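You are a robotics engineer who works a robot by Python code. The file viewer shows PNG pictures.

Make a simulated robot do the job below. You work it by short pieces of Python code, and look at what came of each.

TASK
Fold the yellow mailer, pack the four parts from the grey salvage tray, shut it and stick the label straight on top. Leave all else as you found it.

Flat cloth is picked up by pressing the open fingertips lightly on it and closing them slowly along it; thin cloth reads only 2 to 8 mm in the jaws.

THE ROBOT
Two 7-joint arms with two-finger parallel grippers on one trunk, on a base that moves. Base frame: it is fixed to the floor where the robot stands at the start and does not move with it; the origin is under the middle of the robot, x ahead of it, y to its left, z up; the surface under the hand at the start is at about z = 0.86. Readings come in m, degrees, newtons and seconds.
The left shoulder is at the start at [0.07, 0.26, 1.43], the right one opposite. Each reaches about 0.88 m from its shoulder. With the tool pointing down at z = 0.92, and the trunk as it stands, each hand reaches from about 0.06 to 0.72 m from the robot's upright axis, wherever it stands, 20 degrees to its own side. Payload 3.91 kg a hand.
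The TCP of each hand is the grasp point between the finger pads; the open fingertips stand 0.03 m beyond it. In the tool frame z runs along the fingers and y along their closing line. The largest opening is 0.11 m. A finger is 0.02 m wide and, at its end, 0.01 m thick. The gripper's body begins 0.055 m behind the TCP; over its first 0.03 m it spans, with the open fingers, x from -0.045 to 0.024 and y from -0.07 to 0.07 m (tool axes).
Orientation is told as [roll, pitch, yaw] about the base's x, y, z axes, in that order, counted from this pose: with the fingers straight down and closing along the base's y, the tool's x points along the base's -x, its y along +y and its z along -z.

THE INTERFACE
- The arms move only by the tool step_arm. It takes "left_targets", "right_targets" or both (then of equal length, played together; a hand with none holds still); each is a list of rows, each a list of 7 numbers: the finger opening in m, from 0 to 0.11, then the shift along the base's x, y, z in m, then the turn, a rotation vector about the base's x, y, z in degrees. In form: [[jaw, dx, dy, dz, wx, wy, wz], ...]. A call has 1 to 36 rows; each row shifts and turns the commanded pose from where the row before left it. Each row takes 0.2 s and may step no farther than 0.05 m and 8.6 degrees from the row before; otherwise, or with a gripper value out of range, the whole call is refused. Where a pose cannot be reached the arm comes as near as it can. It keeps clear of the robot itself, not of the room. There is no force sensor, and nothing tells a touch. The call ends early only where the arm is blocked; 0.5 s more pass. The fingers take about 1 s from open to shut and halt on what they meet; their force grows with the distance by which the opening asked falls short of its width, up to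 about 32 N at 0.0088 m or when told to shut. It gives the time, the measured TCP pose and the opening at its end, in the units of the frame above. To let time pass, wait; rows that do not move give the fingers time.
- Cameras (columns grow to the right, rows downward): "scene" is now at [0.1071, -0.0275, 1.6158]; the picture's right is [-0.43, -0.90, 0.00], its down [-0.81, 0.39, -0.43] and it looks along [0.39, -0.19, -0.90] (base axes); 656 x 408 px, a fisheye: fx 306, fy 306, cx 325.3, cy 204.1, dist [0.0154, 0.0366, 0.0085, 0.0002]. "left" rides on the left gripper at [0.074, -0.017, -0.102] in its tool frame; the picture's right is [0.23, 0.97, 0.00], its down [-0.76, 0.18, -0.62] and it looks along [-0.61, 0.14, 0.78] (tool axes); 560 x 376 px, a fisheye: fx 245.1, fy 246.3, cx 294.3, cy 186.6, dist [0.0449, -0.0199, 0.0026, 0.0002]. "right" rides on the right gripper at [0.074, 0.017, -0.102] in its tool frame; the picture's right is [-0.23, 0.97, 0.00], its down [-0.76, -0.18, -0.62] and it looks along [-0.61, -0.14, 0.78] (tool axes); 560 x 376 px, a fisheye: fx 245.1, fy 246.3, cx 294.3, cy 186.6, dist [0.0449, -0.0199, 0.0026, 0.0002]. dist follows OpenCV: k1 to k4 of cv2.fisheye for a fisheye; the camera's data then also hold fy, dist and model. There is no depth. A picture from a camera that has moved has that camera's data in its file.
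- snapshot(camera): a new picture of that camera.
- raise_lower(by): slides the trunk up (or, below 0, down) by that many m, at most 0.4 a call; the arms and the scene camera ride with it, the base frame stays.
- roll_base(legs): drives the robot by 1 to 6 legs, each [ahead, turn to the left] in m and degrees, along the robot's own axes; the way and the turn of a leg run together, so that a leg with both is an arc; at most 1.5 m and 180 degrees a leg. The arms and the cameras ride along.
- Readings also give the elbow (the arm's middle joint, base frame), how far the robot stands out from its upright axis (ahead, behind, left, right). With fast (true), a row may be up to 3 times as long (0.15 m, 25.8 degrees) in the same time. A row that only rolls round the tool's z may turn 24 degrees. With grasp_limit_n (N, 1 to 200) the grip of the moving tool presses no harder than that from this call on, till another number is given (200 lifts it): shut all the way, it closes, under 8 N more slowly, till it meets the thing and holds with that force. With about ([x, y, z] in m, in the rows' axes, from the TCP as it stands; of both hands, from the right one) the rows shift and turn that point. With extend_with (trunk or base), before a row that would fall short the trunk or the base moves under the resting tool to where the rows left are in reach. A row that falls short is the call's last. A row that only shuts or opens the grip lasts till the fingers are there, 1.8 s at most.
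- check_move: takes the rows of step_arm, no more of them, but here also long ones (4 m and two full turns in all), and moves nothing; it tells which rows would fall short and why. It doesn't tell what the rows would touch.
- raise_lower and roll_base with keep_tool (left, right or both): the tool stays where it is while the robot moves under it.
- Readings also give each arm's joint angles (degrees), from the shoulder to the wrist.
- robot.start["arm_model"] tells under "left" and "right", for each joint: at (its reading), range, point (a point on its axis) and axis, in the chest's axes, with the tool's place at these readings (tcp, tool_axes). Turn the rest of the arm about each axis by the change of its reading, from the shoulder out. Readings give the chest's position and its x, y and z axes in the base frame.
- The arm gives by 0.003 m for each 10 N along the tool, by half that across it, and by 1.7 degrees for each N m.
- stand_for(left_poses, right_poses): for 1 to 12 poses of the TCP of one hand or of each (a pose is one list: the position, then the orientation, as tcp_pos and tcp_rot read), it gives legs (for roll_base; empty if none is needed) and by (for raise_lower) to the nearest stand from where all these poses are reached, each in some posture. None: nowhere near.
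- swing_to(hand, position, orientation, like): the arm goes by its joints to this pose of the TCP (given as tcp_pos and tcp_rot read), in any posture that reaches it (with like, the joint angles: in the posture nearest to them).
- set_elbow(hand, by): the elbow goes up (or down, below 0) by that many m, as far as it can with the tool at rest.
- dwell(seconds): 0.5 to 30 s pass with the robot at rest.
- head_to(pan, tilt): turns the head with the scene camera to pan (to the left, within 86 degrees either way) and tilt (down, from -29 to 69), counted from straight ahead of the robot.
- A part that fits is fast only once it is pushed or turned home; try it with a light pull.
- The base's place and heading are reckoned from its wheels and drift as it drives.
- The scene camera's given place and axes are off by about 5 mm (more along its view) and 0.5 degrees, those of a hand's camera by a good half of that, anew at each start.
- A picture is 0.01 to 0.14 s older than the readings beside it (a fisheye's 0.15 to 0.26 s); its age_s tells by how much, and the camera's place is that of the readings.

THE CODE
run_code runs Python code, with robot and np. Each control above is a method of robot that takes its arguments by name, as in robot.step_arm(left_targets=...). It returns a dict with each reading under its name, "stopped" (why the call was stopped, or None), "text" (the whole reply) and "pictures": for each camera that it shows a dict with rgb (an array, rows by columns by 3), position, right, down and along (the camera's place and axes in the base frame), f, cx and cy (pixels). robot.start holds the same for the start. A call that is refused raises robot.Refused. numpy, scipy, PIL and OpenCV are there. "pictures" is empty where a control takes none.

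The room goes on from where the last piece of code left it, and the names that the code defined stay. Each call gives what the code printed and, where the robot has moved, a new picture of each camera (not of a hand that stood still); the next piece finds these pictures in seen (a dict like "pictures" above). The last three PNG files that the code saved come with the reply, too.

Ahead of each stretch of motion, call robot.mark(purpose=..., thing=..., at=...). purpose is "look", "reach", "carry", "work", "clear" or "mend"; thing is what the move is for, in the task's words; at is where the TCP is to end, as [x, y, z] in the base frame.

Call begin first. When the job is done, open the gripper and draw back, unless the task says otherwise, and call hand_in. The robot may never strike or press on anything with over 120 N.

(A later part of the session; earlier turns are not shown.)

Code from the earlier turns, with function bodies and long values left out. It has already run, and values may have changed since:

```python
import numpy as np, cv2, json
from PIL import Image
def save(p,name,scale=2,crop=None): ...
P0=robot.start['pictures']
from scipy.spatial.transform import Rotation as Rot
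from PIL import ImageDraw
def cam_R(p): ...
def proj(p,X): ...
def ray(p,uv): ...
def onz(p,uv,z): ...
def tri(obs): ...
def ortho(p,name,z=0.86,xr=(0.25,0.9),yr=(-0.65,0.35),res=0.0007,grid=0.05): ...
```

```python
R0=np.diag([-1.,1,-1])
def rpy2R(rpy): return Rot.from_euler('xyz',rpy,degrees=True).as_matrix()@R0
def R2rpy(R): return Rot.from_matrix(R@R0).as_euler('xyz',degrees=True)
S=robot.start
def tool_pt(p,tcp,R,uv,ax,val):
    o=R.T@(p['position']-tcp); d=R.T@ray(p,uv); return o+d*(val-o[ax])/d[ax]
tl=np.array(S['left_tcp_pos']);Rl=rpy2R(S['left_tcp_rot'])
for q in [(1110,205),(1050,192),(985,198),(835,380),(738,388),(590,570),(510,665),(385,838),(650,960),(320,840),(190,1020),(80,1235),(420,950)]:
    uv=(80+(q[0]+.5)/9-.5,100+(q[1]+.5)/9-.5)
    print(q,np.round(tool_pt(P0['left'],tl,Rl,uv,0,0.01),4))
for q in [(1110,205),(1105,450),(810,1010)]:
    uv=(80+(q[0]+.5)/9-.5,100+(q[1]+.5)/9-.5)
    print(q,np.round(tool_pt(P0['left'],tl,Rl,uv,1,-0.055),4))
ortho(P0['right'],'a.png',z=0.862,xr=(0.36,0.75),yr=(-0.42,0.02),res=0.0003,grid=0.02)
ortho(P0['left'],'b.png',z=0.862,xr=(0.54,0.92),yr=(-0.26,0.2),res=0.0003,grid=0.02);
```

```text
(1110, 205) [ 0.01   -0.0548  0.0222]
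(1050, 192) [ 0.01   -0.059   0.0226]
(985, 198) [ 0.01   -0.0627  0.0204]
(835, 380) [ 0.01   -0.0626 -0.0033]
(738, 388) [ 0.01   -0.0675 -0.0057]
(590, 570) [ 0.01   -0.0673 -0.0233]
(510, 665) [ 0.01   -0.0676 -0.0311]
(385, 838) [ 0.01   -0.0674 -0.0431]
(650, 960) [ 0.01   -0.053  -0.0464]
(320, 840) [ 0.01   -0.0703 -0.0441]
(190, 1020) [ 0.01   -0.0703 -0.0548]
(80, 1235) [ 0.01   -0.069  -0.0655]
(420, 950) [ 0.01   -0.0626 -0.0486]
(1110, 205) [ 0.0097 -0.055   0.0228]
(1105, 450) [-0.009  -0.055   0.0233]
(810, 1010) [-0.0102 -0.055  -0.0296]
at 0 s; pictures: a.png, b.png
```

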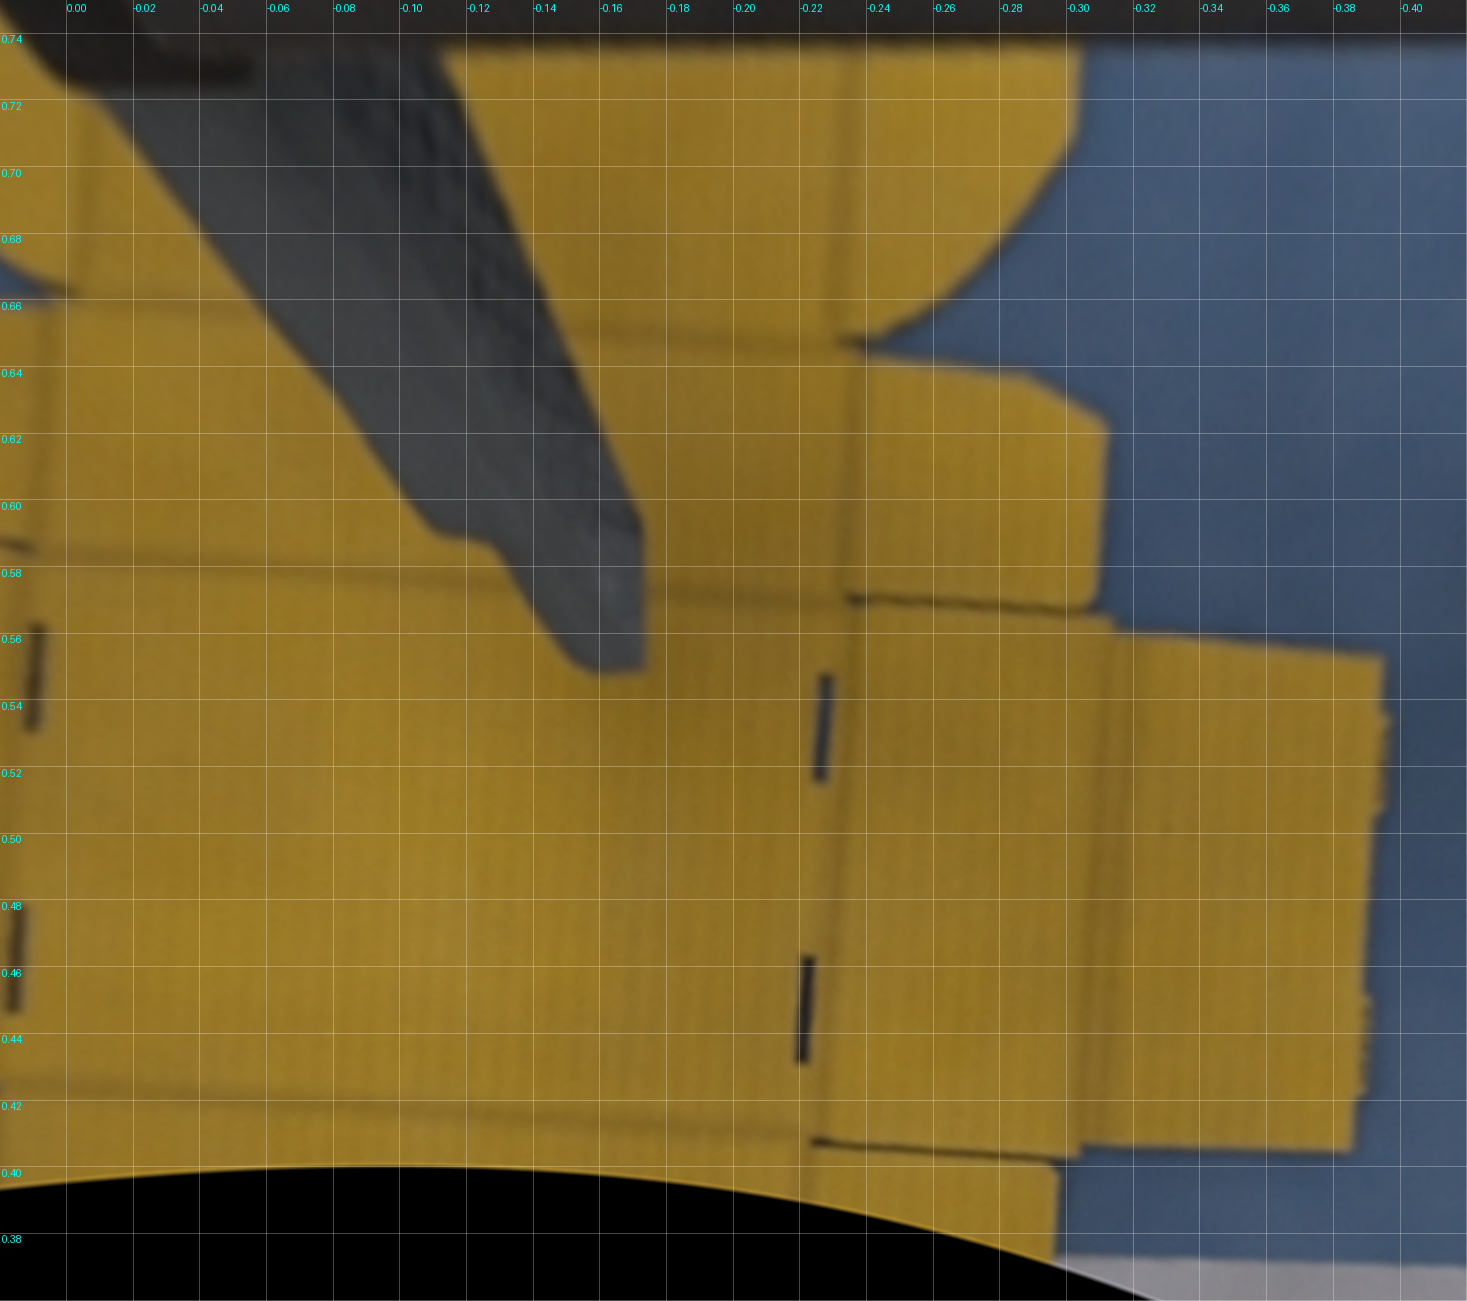

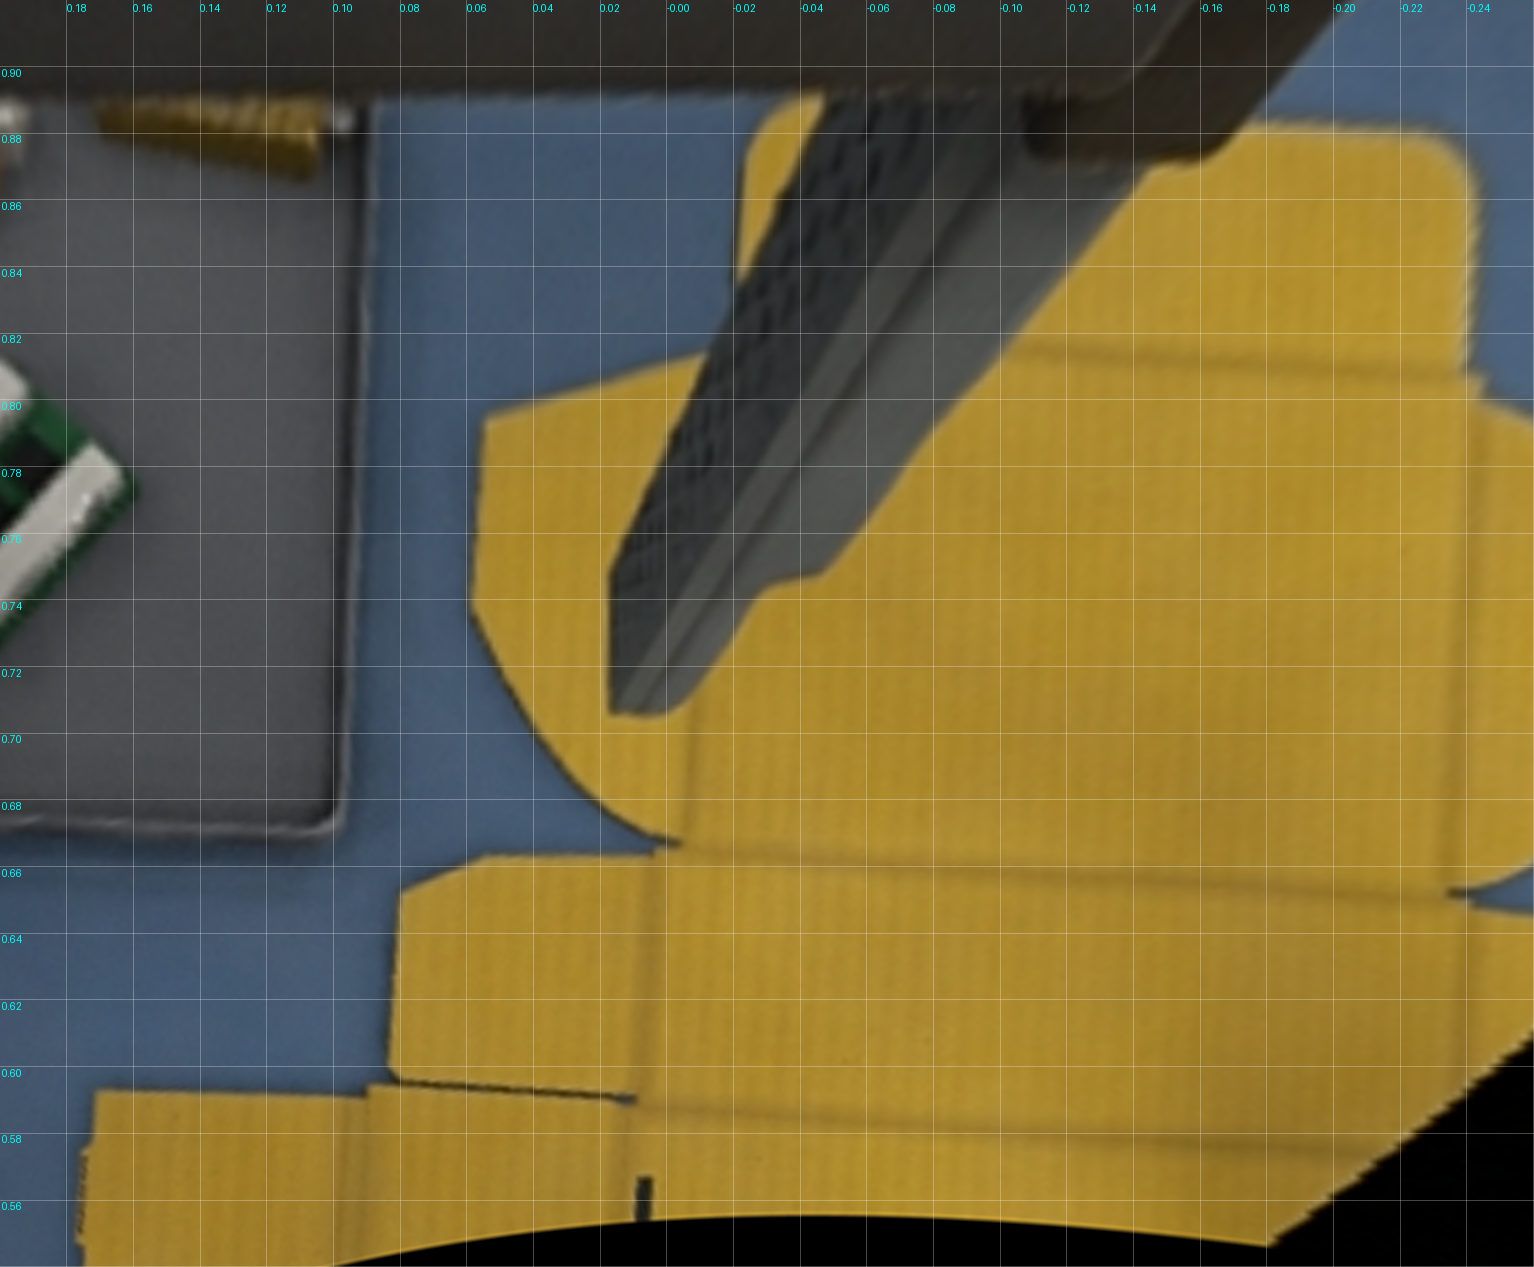

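```python
from scipy.optimize import least_squares
from scipy.ndimage import map_coordinates, gaussian_filter
G=dict(D=0.0803,W=0.1252,vo=0.2032,vs=0.2092,vi=0.2853,ve=0.1225,vE=0.198,uH=0.1576,uF=0.157,uL=0.3134,uT=0.386,vd=0.1147,vD=0.182,vt=0.110,uI=0.0745,uo=0.0805)
def panels(G):
    D,W=G['D'],G['W'];Pn={}
    # name: (parent, hinge point, hinge axis, polygon, free-edge flags)
    Pn['base']=(None,None,None,[(-D,-W),(D,-W),(D,W),(-D,W)],[0,0,0,0])
    ve=G['ve']
    Pn['front']=('base',(-D,0),(0,1),[(-D,ve),(-G['uF'],ve),(-G['uF'],0.012),(-G['uF']+0.011,0),(-G['uF'],-0.012),(-G['uF'],-ve),(-D,-ve)],[0,1,0,0,1,0,0])
    Pn['back']=('base',(D,0),(0,-1),[(D,ve),(G['uH'],ve),(G['uH'],-ve),(D,-ve)],[0,0,0,0])
    vd=G['vd'];vt=G['vt']
    Pn['lid']=('back',(G['uH'],0),(0,-1),[(G['uH'],vd),(G['uL'],vd),(G['uL'],-vd),(G['uH'],-vd)],[0,0,0,0])
    uT=G['uT']
    Pn['tuck']=('lid',(G['uL'],0),(0,-1),[(G['uL'],vt+0.001),(uT-0.018,vt),(uT-0.005,vt-0.005),(uT,vt-0.018),(uT,-vt+0.018),(uT-0.005,-vt+0.005),(uT-0.018,-vt),(G['uL'],-vt-0.001)],[1,0,0,1,0,0,1,0])
    for n,s in(('L',1),('R',-1)):
        uo=G['uo']
        Pn['out'+n]=('base',(0,s*W),(s,0),[(-uo,s*W),(-uo,s*G['vo']),(uo,s*G['vo']),(uo,s*W)],[0,0,0,0])
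        Pn['top'+n]=('out'+n,(0,s*G['vo']),(s,0),[(-0.077,s*G['vo']),(-0.077,s*G['vs']),(0.077,s*G['vs']),(0.077,s*G['vo'])],[0,0,0,0])
        uI=G['uI'];vi=G['vi']
        Pn['in'+n]=('top'+n,(0,s*G['vs']),(s,0),[(-uI-0.0025,s*G['vs']),(-uI,s*vi),(-0.058,s*vi),(-0.056,s*(vi+0.0018)),(-0.029,s*(vi+0.0018)),(-0.027,s*vi),(0.027,s*vi),(0.029,s*(vi+0.0018)),(0.056,s*(vi+0.0018)),(0.058,s*vi),(uI,s*vi),(uI+0.0025,s*G['vs'])],[1,1,0,0,0,1,0,0,0,1,1,0])
        for m,par,q in(('fe','front',-1),('be','back',1)):
            Pn[m+n]=(par,(0,s*ve),(s,0),[(q*(D+0.002),s*ve),(q*(D+0.003),s*G['vE']),(q*(G['uH']-0.020),s*G['vE']),(q*(G['uH']-0.0064),s*(G['vE']-0.0245)),(q*(G['uH']-0.002),s*ve)],[0,1,1,1,0])
        Pn['dust'+n]=('lid',(0,s*vd),(s,0),[(G['uH']+0.002,s*vd),(G['uH']+0.006,s*(vd+0.014)),(G['uH']+0.017,s*(vd+0.030)),(G['uH']+0.038,s*(vd+0.049)),(G['uH']+0.068,s*G['vD']),(G['uL']-0.031,s*G['vD']),(G['uL']-0.006,s*vd)],[0,0,0,0,1,1,0])
    return Pn
def T4(R=np.eye(3),t=(0,0,0)):
    T=np.eye(4);T[:3,:3]=R;T[:3,3]=t;return T
def Rz(a): return Rot.from_euler('z',a,degrees=True).as_matrix()
def Rx(a): return Rot.from_euler('x',a,degrees=True).as_matrix()
def Ry(a): return Rot.from_euler('y',a,degrees=True).as_matrix()
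def box_T(B,Pn):
    Ts={}
    for n,(par,hp,ax,poly,fl) in Pn.items():
        if par is None: Ts[n]=T4(Rz(B['yaw'])@Ry(B.get('pitch',0))@Rx(B.get('roll',0)),(B['x'],B['y'],B['z']))
        else:
            R=Rot.from_rotvec(np.radians(B.get(n,0))*np.array([ax[0],ax[1],0.])).as_matrix();h=np.array([hp[0],hp[1],0.])
            Ts[n]=Ts[par]@T4(R,h-R@h)
    return Ts
def ap(T,p): 
    p=np.asarray(p,float)
    if p.shape[-1]==2: p=np.concatenate([p,np.zeros(p.shape[:-1]+(1,))],-1)
    return p@T[:3,:3].T+T[:3,3]
CAL={'scene':np.zeros(6),'left':np.zeros(6),'right':np.zeros(6)}
def cal(p,c,d=None):
    d=CAL[c] if d is None else d
    R=cam_R(p).T; U,_,Vt=np.linalg.svd(R);R=U@Vt
    q=dict(p);q['position']=p['position']+R@d[:3];R=R@Rot.from_rotvec(d[3:]).as_matrix()
    q['right'],q['down'],q['along']=R[:,0],R[:,1],R[:,2];return q
def yel(rgb):
    f=rgb.astype(float); return (f[...,0]*0.4+f[...,1]*0.6-f[...,2])
def overlay(p,B,name,scale=3,crop=None,only=None,extra=None):
    Pn=panels(G);Ts=box_T(B,Pn)
    im=p['rgb'];crop=crop or (0,0,im.shape[1],im.shape[0])
    im=cv2.resize(im[crop[1]:crop[3],crop[0]:crop[2]],None,fx=scale,fy=scale,interpolation=cv2.INTER_CUBIC)
    def dr(X,col):
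        uv=(proj(p,X)-crop[:2]+.5)*scale-.5
        if uv.min()>-1500: cv2.polylines(im,[np.round(uv*16).astype(np.int32)],False,col,1,cv2.LINE_AA,4)
    for n,v in Pn.items():
        if only and n not in only: continue
        poly=np.array(v[3])
        for i in range(len(poly)):
            dr(ap(Ts[n],np.linspace(poly[i],poly[(i+1)%len(poly)],12)),(0,255,255))
    for a,b in (extra or []): dr(np.linspace(a,b,12),(255,0,255))
    Image.fromarray(im).save(name)
B=dict(x=0.4969,y=-0.106,z=0.862,yaw=-3.6)
def edge_obs(p,B,rng=5,only=None,step=0.006,thr=10):
    Pn=panels(G);Ts=box_T(B,Pn);Y=yel(p['rgb']);obs=[];Hh,Ww=Y.shape
    for n,v in Pn.items():
        if only and n not in only: continue
        poly=np.array(v[3]);cen=poly.mean(0)
        for i,fl in enumerate(v[4]):
            if not fl: continue
            a,b=poly[i],poly[(i+1)%len(poly)];L=np.linalg.norm(b-a)
            for t in np.arange(0.004,L-0.003,step)/L:
                q=a+(b-a)*t
                u0,u1,uc=proj(p,ap(Ts[n],np.array([q,q+(b-a)/L*0.001,q+(cen-q)*0.05])))
                if not(rng+2<u0[0]<Ww-rng-3 and rng+2<u0[1]<Hh-rng-3): continue
                tg=(u1-u0)/np.linalg.norm(u1-u0);nr=np.array([tg[1],-tg[0]])
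                if nr@(uc-u0)>0: nr=-nr
                s=np.arange(-rng-2,rng+2.01,0.25);pts=u0+s[:,None]*nr
                pr=map_coordinates(Y,[pts[:,1],pts[:,0]],order=3,prefilter=False)
                g=-(pr[4:]-pr[:-4]);k=np.argmax(g)
                if g[k]<thr or k<4 or k>len(g)-5: continue
                w=np.maximum(g[max(k-6,0):k+7]-g[k]*0.4,0);sk=(s[2:-2][max(k-6,0):k+7]*w).sum()/w.sum()
                obs.append((n,i,t,u0+sk*nr,nr))
    return obs
def edge_res(p,B,Gx,obs):
    if not obs: return np.zeros(0)
    Pn=panels(Gx);Ts=box_T(B,Pn);X=[]
    for n,i,t,uv,nr in obs:
        poly=Pn[n][3];a,b=np.array(poly[i]),np.array(poly[(i+1)%len(poly)]);X.append(ap(Ts[n],a+(b-a)*t))
    return ((proj(p,np.array(X))-np.array([o[3] for o in obs]))*np.array([o[4] for o in obs])).sum(1)
gk=['vi','vE','uF','uT','vD','vt','uI','uL','uH'];G0=dict(G)
for it in range(4):
    OB={c:edge_obs(cal(P0[c],c),B,rng=[6,4,2,2][it]) for c in P0}
    def unpack(x):
        Bx=dict(x=x[0],y=x[1],z=x[2],yaw=x[3]);Cx={c:x[4+6*i:10+6*i] for i,c in enumerate(CAL)};Gx=dict(G0);Gx.update({k:x[22+i] for i,k in enumerate(gk)});return Bx,Cx,Gx
    def f(x):
        Bx,Cx,Gx=unpack(x);r=[edge_res(cal(P0[c],c,Cx[c]),Bx,Gx,OB[c])/0.8 for c in P0]
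        for c in Cx:
            k=1 if c=='scene' else 0.6
            r+= [Cx[c][:3]/(0.004*k),Cx[c][3:]/np.radians(0.4*k)]
        r.append(np.array([(Gx[k]-G0[k])/0.003 for k in gk]))
        return np.concatenate(r)
    x0=np.r_[B['x'],B['y'],B['z'],B['yaw'],np.concatenate([CAL[c] for c in CAL]),[G[k] for k in gk]]
    sol=least_squares(f,x0,loss='soft_l1',x_scale=np.r_[[.001]*3,.1,[.001]*27]);B,CAL,G=unpack(sol.x)
    print(it,{c:len(OB[c]) for c in OB},np.std(sol.fun).round(2),{k:round(v,4) for k,v in B.items()})
print({c:np.round(CAL[c],4) for c in CAL},{k:round(v,4) for k,v in G.items()})
print('sd',np.sqrt(np.diag(np.linalg.inv(sol.jac.T@sol.jac)))[:4])
overlay(cal(P0['scene'],'scene'),B,'a.png',6,(180,80,410,280));overlay(cal(P0['right'],'right'),B,'b.png',4,(170,0,560,250));overlay(cal(P0['left'],'left'),B,'c.png',4,(20,0,380,230))
```

```text
0 {'scene': 269, 'right': 108, 'left': 112} 0.85 {'x': np.float64(0.4991), 'y': np.float64(-0.1059), 'z': np.float64(0.8606), 'yaw': np.float64(-3.8981)}
1 {'scene': 270, 'right': 108, 'left': 113} 0.56 {'x': np.float64(0.4994), 'y': np.float64(-0.1059), 'z': np.float64(0.8607), 'yaw': np.float64(-3.8909)}
2 {'scene': 270, 'right': 111, 'left': 109} 0.21 {'x': np.float64(0.4994), 'y': np.float64(-0.1061), 'z': np.float64(0.8608), 'yaw': np.float64(-3.8661)}
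3 {'scene': 270, 'right': 111, 'left': 109} 0.21 {'x': np.float64(0.4994), 'y': np.float64(-0.1061), 'z': np.float64(0.8608), 'yaw': np.float64(-3.8659)}
{'scene': array([ 0.0025,  0.0005, -0.0033, -0.0069, -0.0044, -0.0058]), 'left': array([ 0.0007, -0.0005,  0.0003, -0.0009,  0.003 ,  0.0043]), 'right': array([ 0.0002,  0.0009,  0.001 , -0.0013, -0.0019,  0.0027])} {'D': 0.0803, 'W': 0.1252, 'vo': 0.2032, 'vs': 0.2092, 'vi': np.float64(0.2854), 've': 0.1225, 'vE': np.float64(0.198), 'uH': np.float64(0.1581), 'uF': np.float64(0.1575), 'uL': np.float64(0.3139), 'uT': np.float64(0.3853), 'vd': 0.1147, 'vD': np.float64(0.1823), 'vt': np.float64(0.109), 'uI': np.float64(0.0746), 'uo': 0.0805}
sd [0.00185256 0.00177752 0.00227673 0.20394643]
at 0 s; pictures: a.png, b.png, c.png
```

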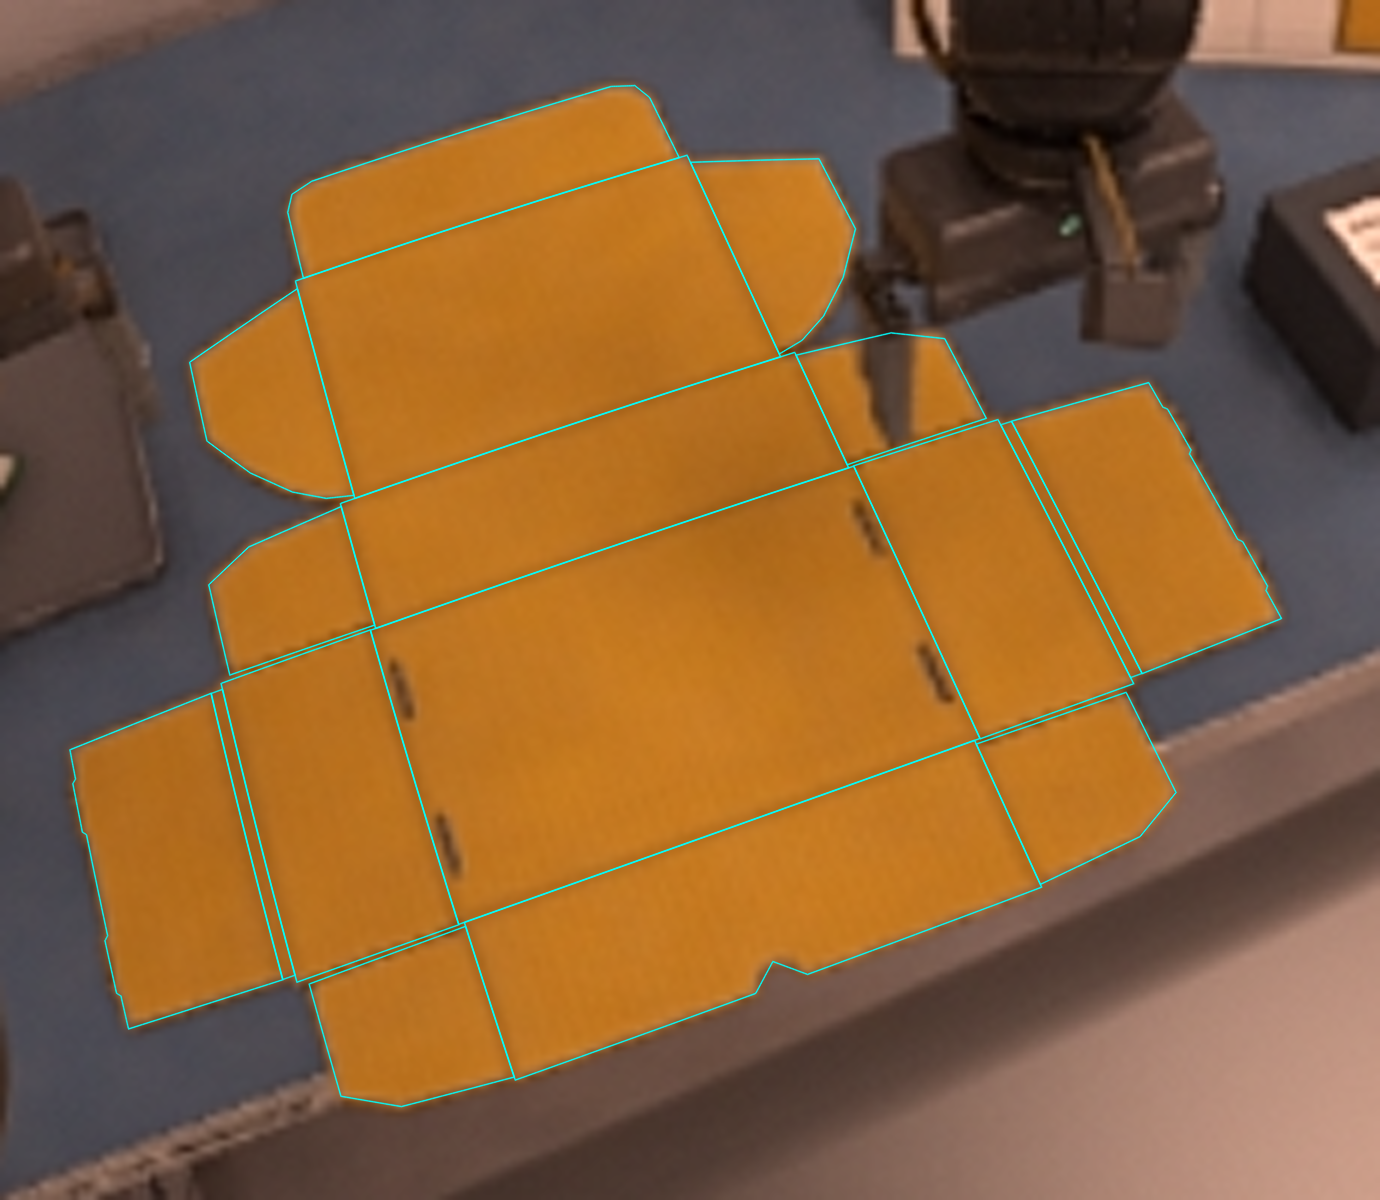

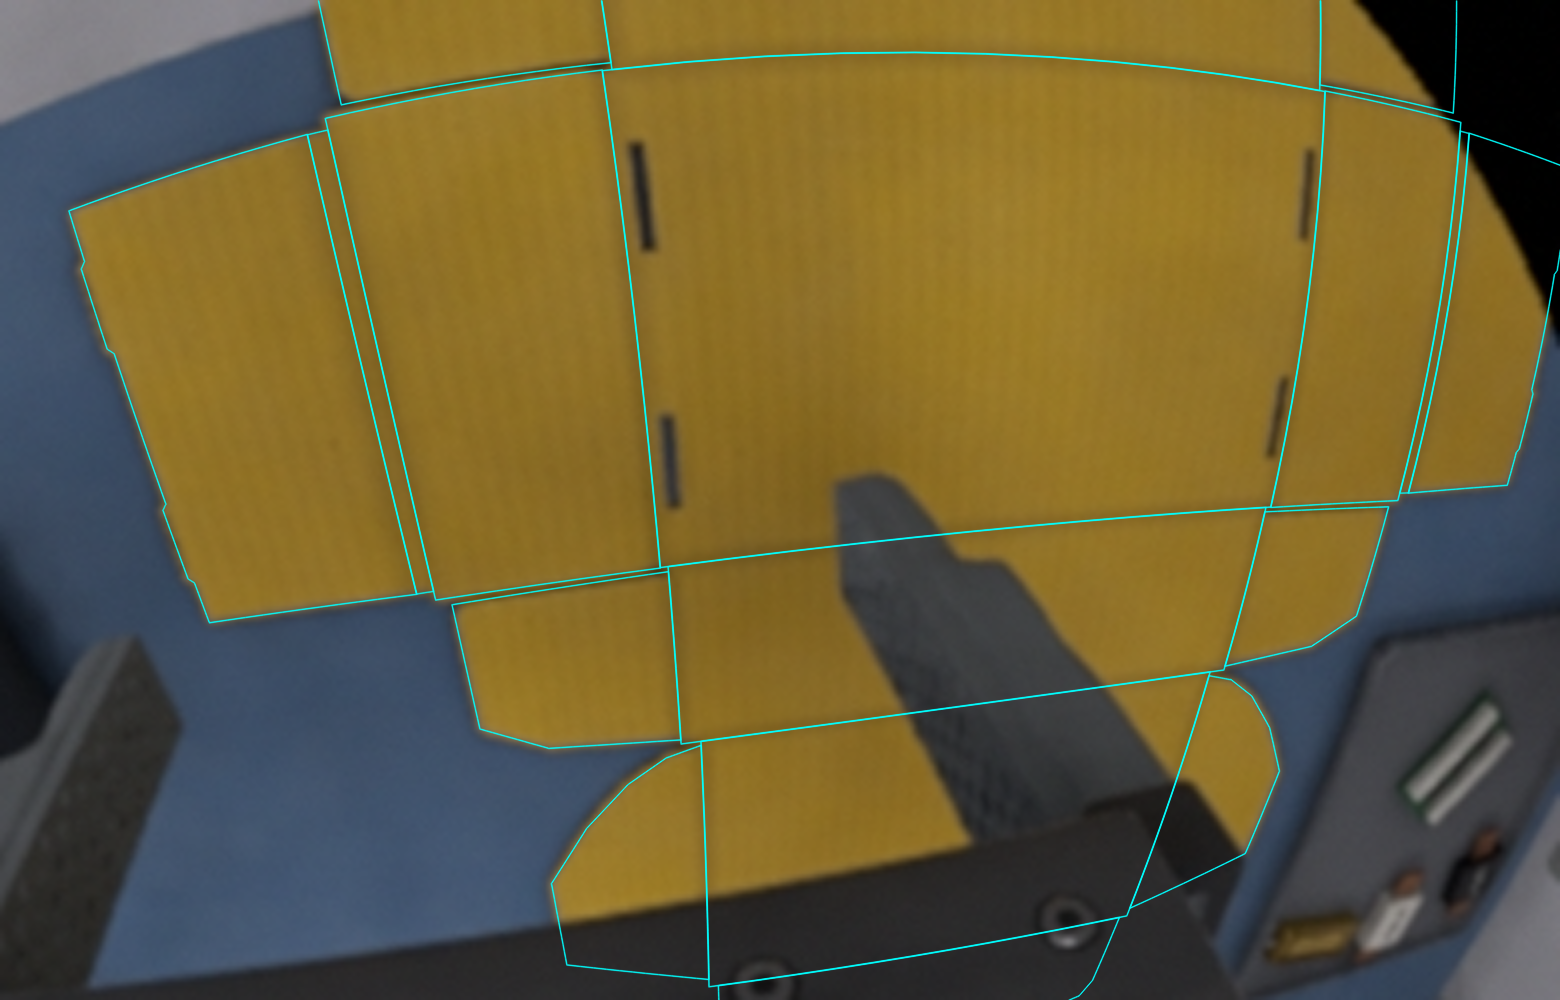

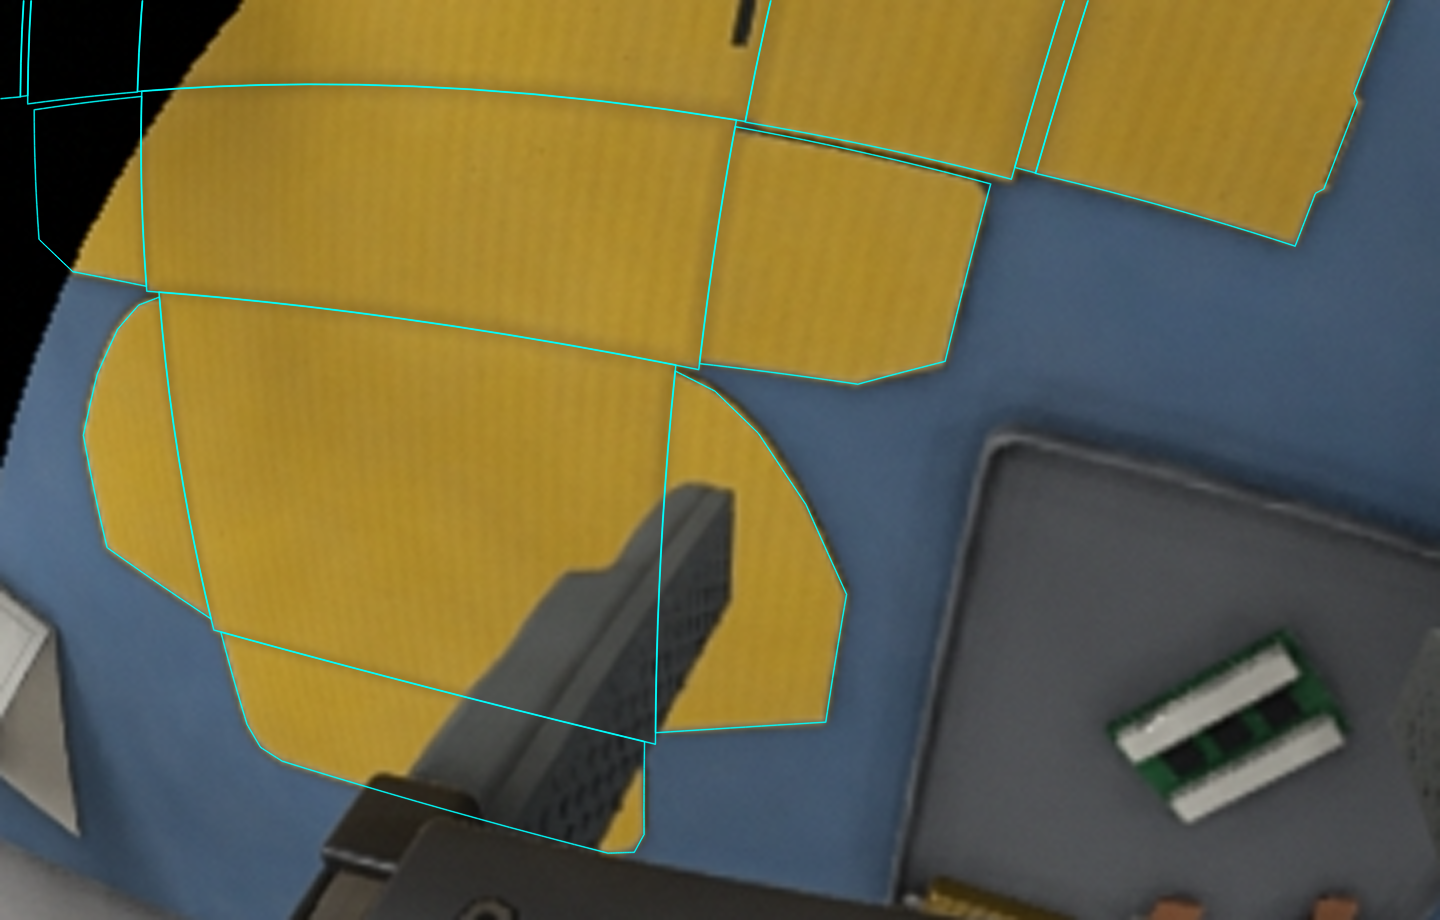

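```python
AM=robot.start['arm_model']
ST=dict(robot.start)
def fk(h,q,chest=None):
    m=AM[h];T=np.eye(4);pts=[];axs=[]
    ch=np.array(ST['chest position']) if chest is None else np.array(chest)
    T[:3,:3]=np.array(ST['chest axes']).T;T[:3,3]=ch
    for i in range(7):
        a=np.array(m['axis'][i]);a=a/np.linalg.norm(a);p=np.array(m['point'][i])
        pts.append(ap(T,p));axs.append(T[:3,:3]@a)
        R=Rot.from_rotvec(a*np.radians(q[i]-m['at'][i])).as_matrix();T=T@T4(R,p-R@p)
    return ap(T,np.array(m['tcp'])),T[:3,:3]@np.array(m['tool_axes']).T,np.array(pts),np.array(axs)
def ik(h,pos,R,q0,chest=None,n=60,center=0.0):
    rg=np.array(AM[h]['range']);q=np.array(q0,float);mid=rg.mean(1);hw=(rg[:,1]-rg[:,0])/2
    for it in range(n):
        p,Rc,pts,axs=fk(h,q,chest)
        e=np.r_[pos-p,0.3*Rot.from_matrix(R@Rc.T).as_rotvec()]
        J=np.vstack([np.cross(axs,p-pts).T,0.3*axs.T])
        z=(q-mid)/hw
        W=np.ones(7)
        for rep in range(3):
            Jw=J*W;Ji=Jw.T@np.linalg.inv(Jw@Jw.T+1e-5*np.eye(6));dq=W*(Ji@e)
            dq+=(np.eye(7)-np.linalg.pinv(J)@J)@(-center*z**5)*(it<n-8)
            bad=((q>=rg[:,1]-1.01)&(dq>0))|((q<=rg[:,0]+1.01)&(dq<0))
            if not bad.any(): break
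            W[bad]=1e-3
        dq*=min(1,0.3/max(np.abs(dq).max(),1e-9))
        q=np.clip(q+np.degrees(dq),rg[:,0]+1,rg[:,1]-1)
        if center==0 and np.linalg.norm(e)<2e-4: break
    p,Rc,_,_=fk(h,q,chest)
    return q,np.linalg.norm(pos-p),np.degrees(Rot.from_matrix(R@Rc.T).magnitude())
def ik_all(h,pos,R,chest=None,N=14):
    rg=np.array(AM[h]['range']);rs=np.random.RandomState(0);out=[]
    for k in range(N):
        q0=np.array([40,20,0,80,0,0,0])+rs.uniform(-1,1,7)*[40,30,80,30,60,90,150]
        q,ep,er=ik(h,np.array(pos),R,q0,chest,n=40,center=0.3)
        if ep<0.002 and er<1 and not any(np.abs(q-o).max()<15 for o in out): out.append(q)
    return out
def unit(v): v=np.array(v,float);return v/np.linalg.norm(v)
def frame(z,y=None,x=None):
    z=unit(z)
    if y is not None: y=unit(np.array(y,float)-z*(z@y));x=np.cross(y,z)
    else: x=unit(np.array(x,float)-z*(z@x));y=np.cross(z,x)
    return np.array([x,y,z]).T
np.set_printoptions(suppress=True,precision=4,linewidth=170)
for h in('left','right'): print(fk(h,ST[h+'_joint angles'])[0], fk(h,[0,0,0,2,0,0,0])[2])
ps=cal(P0['scene'],'scene');pr=cal(P0['right'],'right');pl=cal(P0['left'],'left')
for uv in[(110+205/4,1160/4),(110+500/4,1045/4),(110+1055/4,820/4),(110+1612/4,580/4),(110+870/4,205/4),(110+240/4,408/4)]: print('scene',onz(ps,np.array(uv)-.4,0.859))
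for uv in[(620/2.5,10/2.5),(300/2.5,135/2.5),(42/2.5,328/2.5),(230/2.5,615/2.5),(1325/2.5,630/2.5)]: print('right',onz(pr,uv,0.859))
for uv in[(1290/2.5,35/2.5),(1060/2.5,480/2.5),(220/2.5,590/2.5)]: print('left',onz(pl,uv,0.859))
for h,y in(('right',-0.16),('left',-0.03)):
  for sg in(1,-1):
    for th,p in((35,(0.335,y,0.88)),(90,(0.42,y,0.91)),(125,(0.45,y,0.90))):
        t=np.radians(th);R=frame((np.cos(t),0,-np.sin(t)),x=(0,sg,0))
        print(h,sg,th,[np.round(q).astype(int).tolist() for q in ik_all(h,p,R,N=8)])
```

```text
[0.634  0.1232 1.0472] [[0.0703 0.1882 1.4302]
 [0.0703 0.2605 1.4302]
 [0.0703 0.2606 1.3167]
 [0.1013 0.2606 1.0517]
 [0.0785 0.2606 0.8187]
 [0.0812 0.2605 0.7413]
 [0.0831 0.2605 0.6863]]
[ 0.4781 -0.27    1.0545] [[ 0.0703 -0.1874  1.4302]
 [ 0.0703 -0.2598  1.4302]
 [ 0.0704 -0.2598  1.3167]
 [ 0.1014 -0.2597  1.0518]
 [ 0.0785 -0.2598  0.8189]
 [ 0.0812 -0.2598  0.7414]
 [ 0.0832 -0.2598  0.6864]]
scene [0.3871 0.3292 0.859 ]
scene [0.381  0.1042 0.859 ]
scene [ 0.37   -0.2998  0.859 ]
scene [ 0.356  -0.8724  0.859 ]
scene [ 1.0375 -0.4759  0.859 ]
scene [1.0657 0.1684 0.859 ]
right [ 0.3763 -0.2987  0.859 ]
right [ 0.3677 -0.4795  0.859 ]
right [ 0.3574 -0.8394  0.859 ]
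right [ 0.7068 -0.8814  0.859 ]
right [1.0841 0.385  0.859 ]
left [0.4294 0.3865 0.859 ]
left [0.7483 0.377  0.859 ]
left [ 1.0485 -0.3027  0.859 ]
right 1 35 [[-25, 9, -37, 105, 38, -22, 90]]
right 1 90 [[20, 12, -57, 92, 82, -114, 64], [3, -5, -9, 100, -16, -104, 115], [4, 1, -20, 100, 9, -104, 101], [66, 22, -108, 95, -65, -25, -108]]
right 1 125 [[71, -2, -137, 45, -65, 44, -130], [67, -15, 132, 36, 76, 38, -20]]
right -1 35 [[-25, 9, -37, 105, 38, -22, -90]]
right -1 90 [[65, 22, -106, 95, -66, -26, 71], [3, -4, -10, 100, -14, -104, -67]]
right -1 125 [[69, -2, -133, 41, -70, 41, 45], [63, -10, 134, 20, 83, 42, 171], [72, -16, 143, 46, 63, 44, 147]]
left 1 35 [[-13, -10, -59, 82, 61, -18, -93]]
left 1 90 [[17, -11, -51, 79, 41, -100, -79], [64, -6, -105, 72, -70, -21, 78], [20, -12, -56, 74, 63, -101, -96], [15, -11, -43, 82, 13, -100, -59], [13, -13, -31, 81, -23, -100, -35]]
left 1 125 [[46, -22, 0, 13, -31, -96, -37]]
left -1 35 [[-15, -10, -57, 82, 59, -16, 86], [42, -7, -123, 86, -39, -101, -108]]
left -1 90 [[18, -11, -53, 77, 48, -101, 95], [15, -11, -43, 82, 15, -100, 119], [65, -7, -108, 72, -69, -19, -101]]
left -1 125 [[46, -22, 0, 14, -31, -96, 143]]
at 0 s; pictures: none, as the robot has not moved
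```

```python
TIP=0.025
def grip_boxes(h,w):
    s=-1 if h=='left' else 1;bx={}
    for n,k in(('+',1),('-',-1)):
        bx['tip'+n]=((-.01,.01),sorted((k*w/2,k*(w/2+.0085))),(-.004,TIP))
        bx['fin'+n]=((-.01,.01),sorted((k*w/2,k*(w/2+.013))),(-.055,-.004))
        bx['car'+n]=((-.02,.02),sorted((k*w/2,k*(w/2+.016))),(-.08,-.054))
    bx['body']=((-.045,.024),(-.07,.07),(-.085,-.055))
    bx['body2']=((-.045,.032),(-.072,.072),(-.125,-.085))
    bx['cam']=((.055,.112),(s*.017-.025,s*.017+.025),(-.145,-.09))
    bx['wrist']=((-.047,.047),(-.047,.047),(-.235,-.125))
    return bx
def box_edges(b):
    c=np.array([[x,y,z] for x in b[0] for y in b[1] for z in b[2]])
    return [(c[i],c[j]) for i in range(8) for j in range(i+1,8) if bin(i^j).count('1')==1]
def grip_lines(h,pos,R,w): return [(pos+R@a,pos+R@b) for bx in grip_boxes(h,w).values() for a,b in box_edges(bx)]
def panel_pts(B,step=0.004):
    Pn=panels(G);Ts=box_T(B,Pn);out={}
    for n,v in Pn.items():
        key=(n,step)
        if key not in _pc:
            poly=np.array(v[3]);lo,hi=poly.min(0),poly.max(0)
            g=np.array([(a,b) for a in np.arange(lo[0],hi[0],step) for b in np.arange(lo[1],hi[1],step)])
            g=g[[cv2.pointPolygonTest((poly*1000).astype(np.float32),tuple(map(float,q*1000)),False)>=0 for q in g]]
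            e=np.concatenate([np.linspace(poly[i],poly[(i+1)%len(poly)],int(np.linalg.norm(poly[i]-poly[(i+1)%len(poly)])/0.002)+2) for i in range(len(poly))])
            _pc[key]=np.concatenate([g,e])
        out[n]=ap(Ts[n],_pc[key])
    return out
_pc={}
def sd_box(Pl,b):
    c=np.array([np.mean(x) for x in b]);hf=np.array([(x[1]-x[0])/2 for x in b]);d=np.abs(Pl-c)-hf
    return np.linalg.norm(np.maximum(d,0),axis=1)+np.minimum(d.max(1),0)
def clear(h,pos,R,w,B,thr=0.008,other=None):
    res=[];bxs=grip_boxes(h,w);PP=panel_pts(B)
    if other: PP['OTHER']=np.concatenate([np.linspace(a,b,15) for a,b in grip_lines(*other)])
    for n,X in PP.items():
        Pl=(X-pos)@R
        for k,b in bxs.items():
            d=sd_box(Pl,b).min()
            if d<(thr if n!='OTHER' else 0.025): res.append((k,n,round(float(d)*1000,1)))
    for k,b in bxs.items():
        X=np.concatenate([np.linspace(pos+R@a,pos+R@c,12) for a,c in box_edges(b)])
        ex=0.3815+0.024*(X[:,1]-0.0)-0.0   # table front edge
        d=np.maximum(X[:,2]-ZT,ex-X[:,0]).min()
        if d<thr: res.append((k,'TABLE',round(float(d)*1000,1)))
    return res
ZT=0.859
CMD={h:[np.array(ST[h+'_tcp_pos']),rpy2R(ST[h+'_tcp_rot']),0.11] for h in('left','right')}
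def meas(h): return [np.array(ST[h+'_tcp_pos']),rpy2R(ST[h+'_tcp_rot']),ST[h+'_gripper_width']]
ex=[l for h in CMD for l in grip_lines(h,*meas(h))]
overlay(ps,B,'a.png',6,(290,0,490,170),only=['base'],extra=ex)
overlay(ps,B,'b.png',6,(100,60,250,220),only=['base'],extra=ex)
# room corner
d1=[ray(ps,np.array(u)) for u in[(45,40),(118,122)]];d2=[ray(pr,np.array(u)) for u in[(531,252),(558,292)]]
for d in d1: print(d[:2]/np.linalg.norm(d[:2]))
for d in d2: print(d[:2]/np.linalg.norm(d[:2]))
A=np.array([d1[1][:2],-d2[1][:2]]).T;t=np.linalg.solve(A,(pr['position']-ps['position'])[:2]);print('corner',ps['position'][:2]+t[0]*d1[1][:2])
r=robot.check_move(right_targets=[[0.06,0.05,0.09,-0.15,0,0,-4]])
print({k:v for k,v in r.items() if k!='pictures'})
```

```text
[0.9098 0.4151]
[0.9187 0.3949]
[0.7256 0.6881]
[0.7158 0.6983]
corner [1.0561 0.3801]
{'stopped': None, 'text': 'every row is in reach', 'every row is in reach': ''}
at 0 s; pictures: scene, a.png, b.png
```

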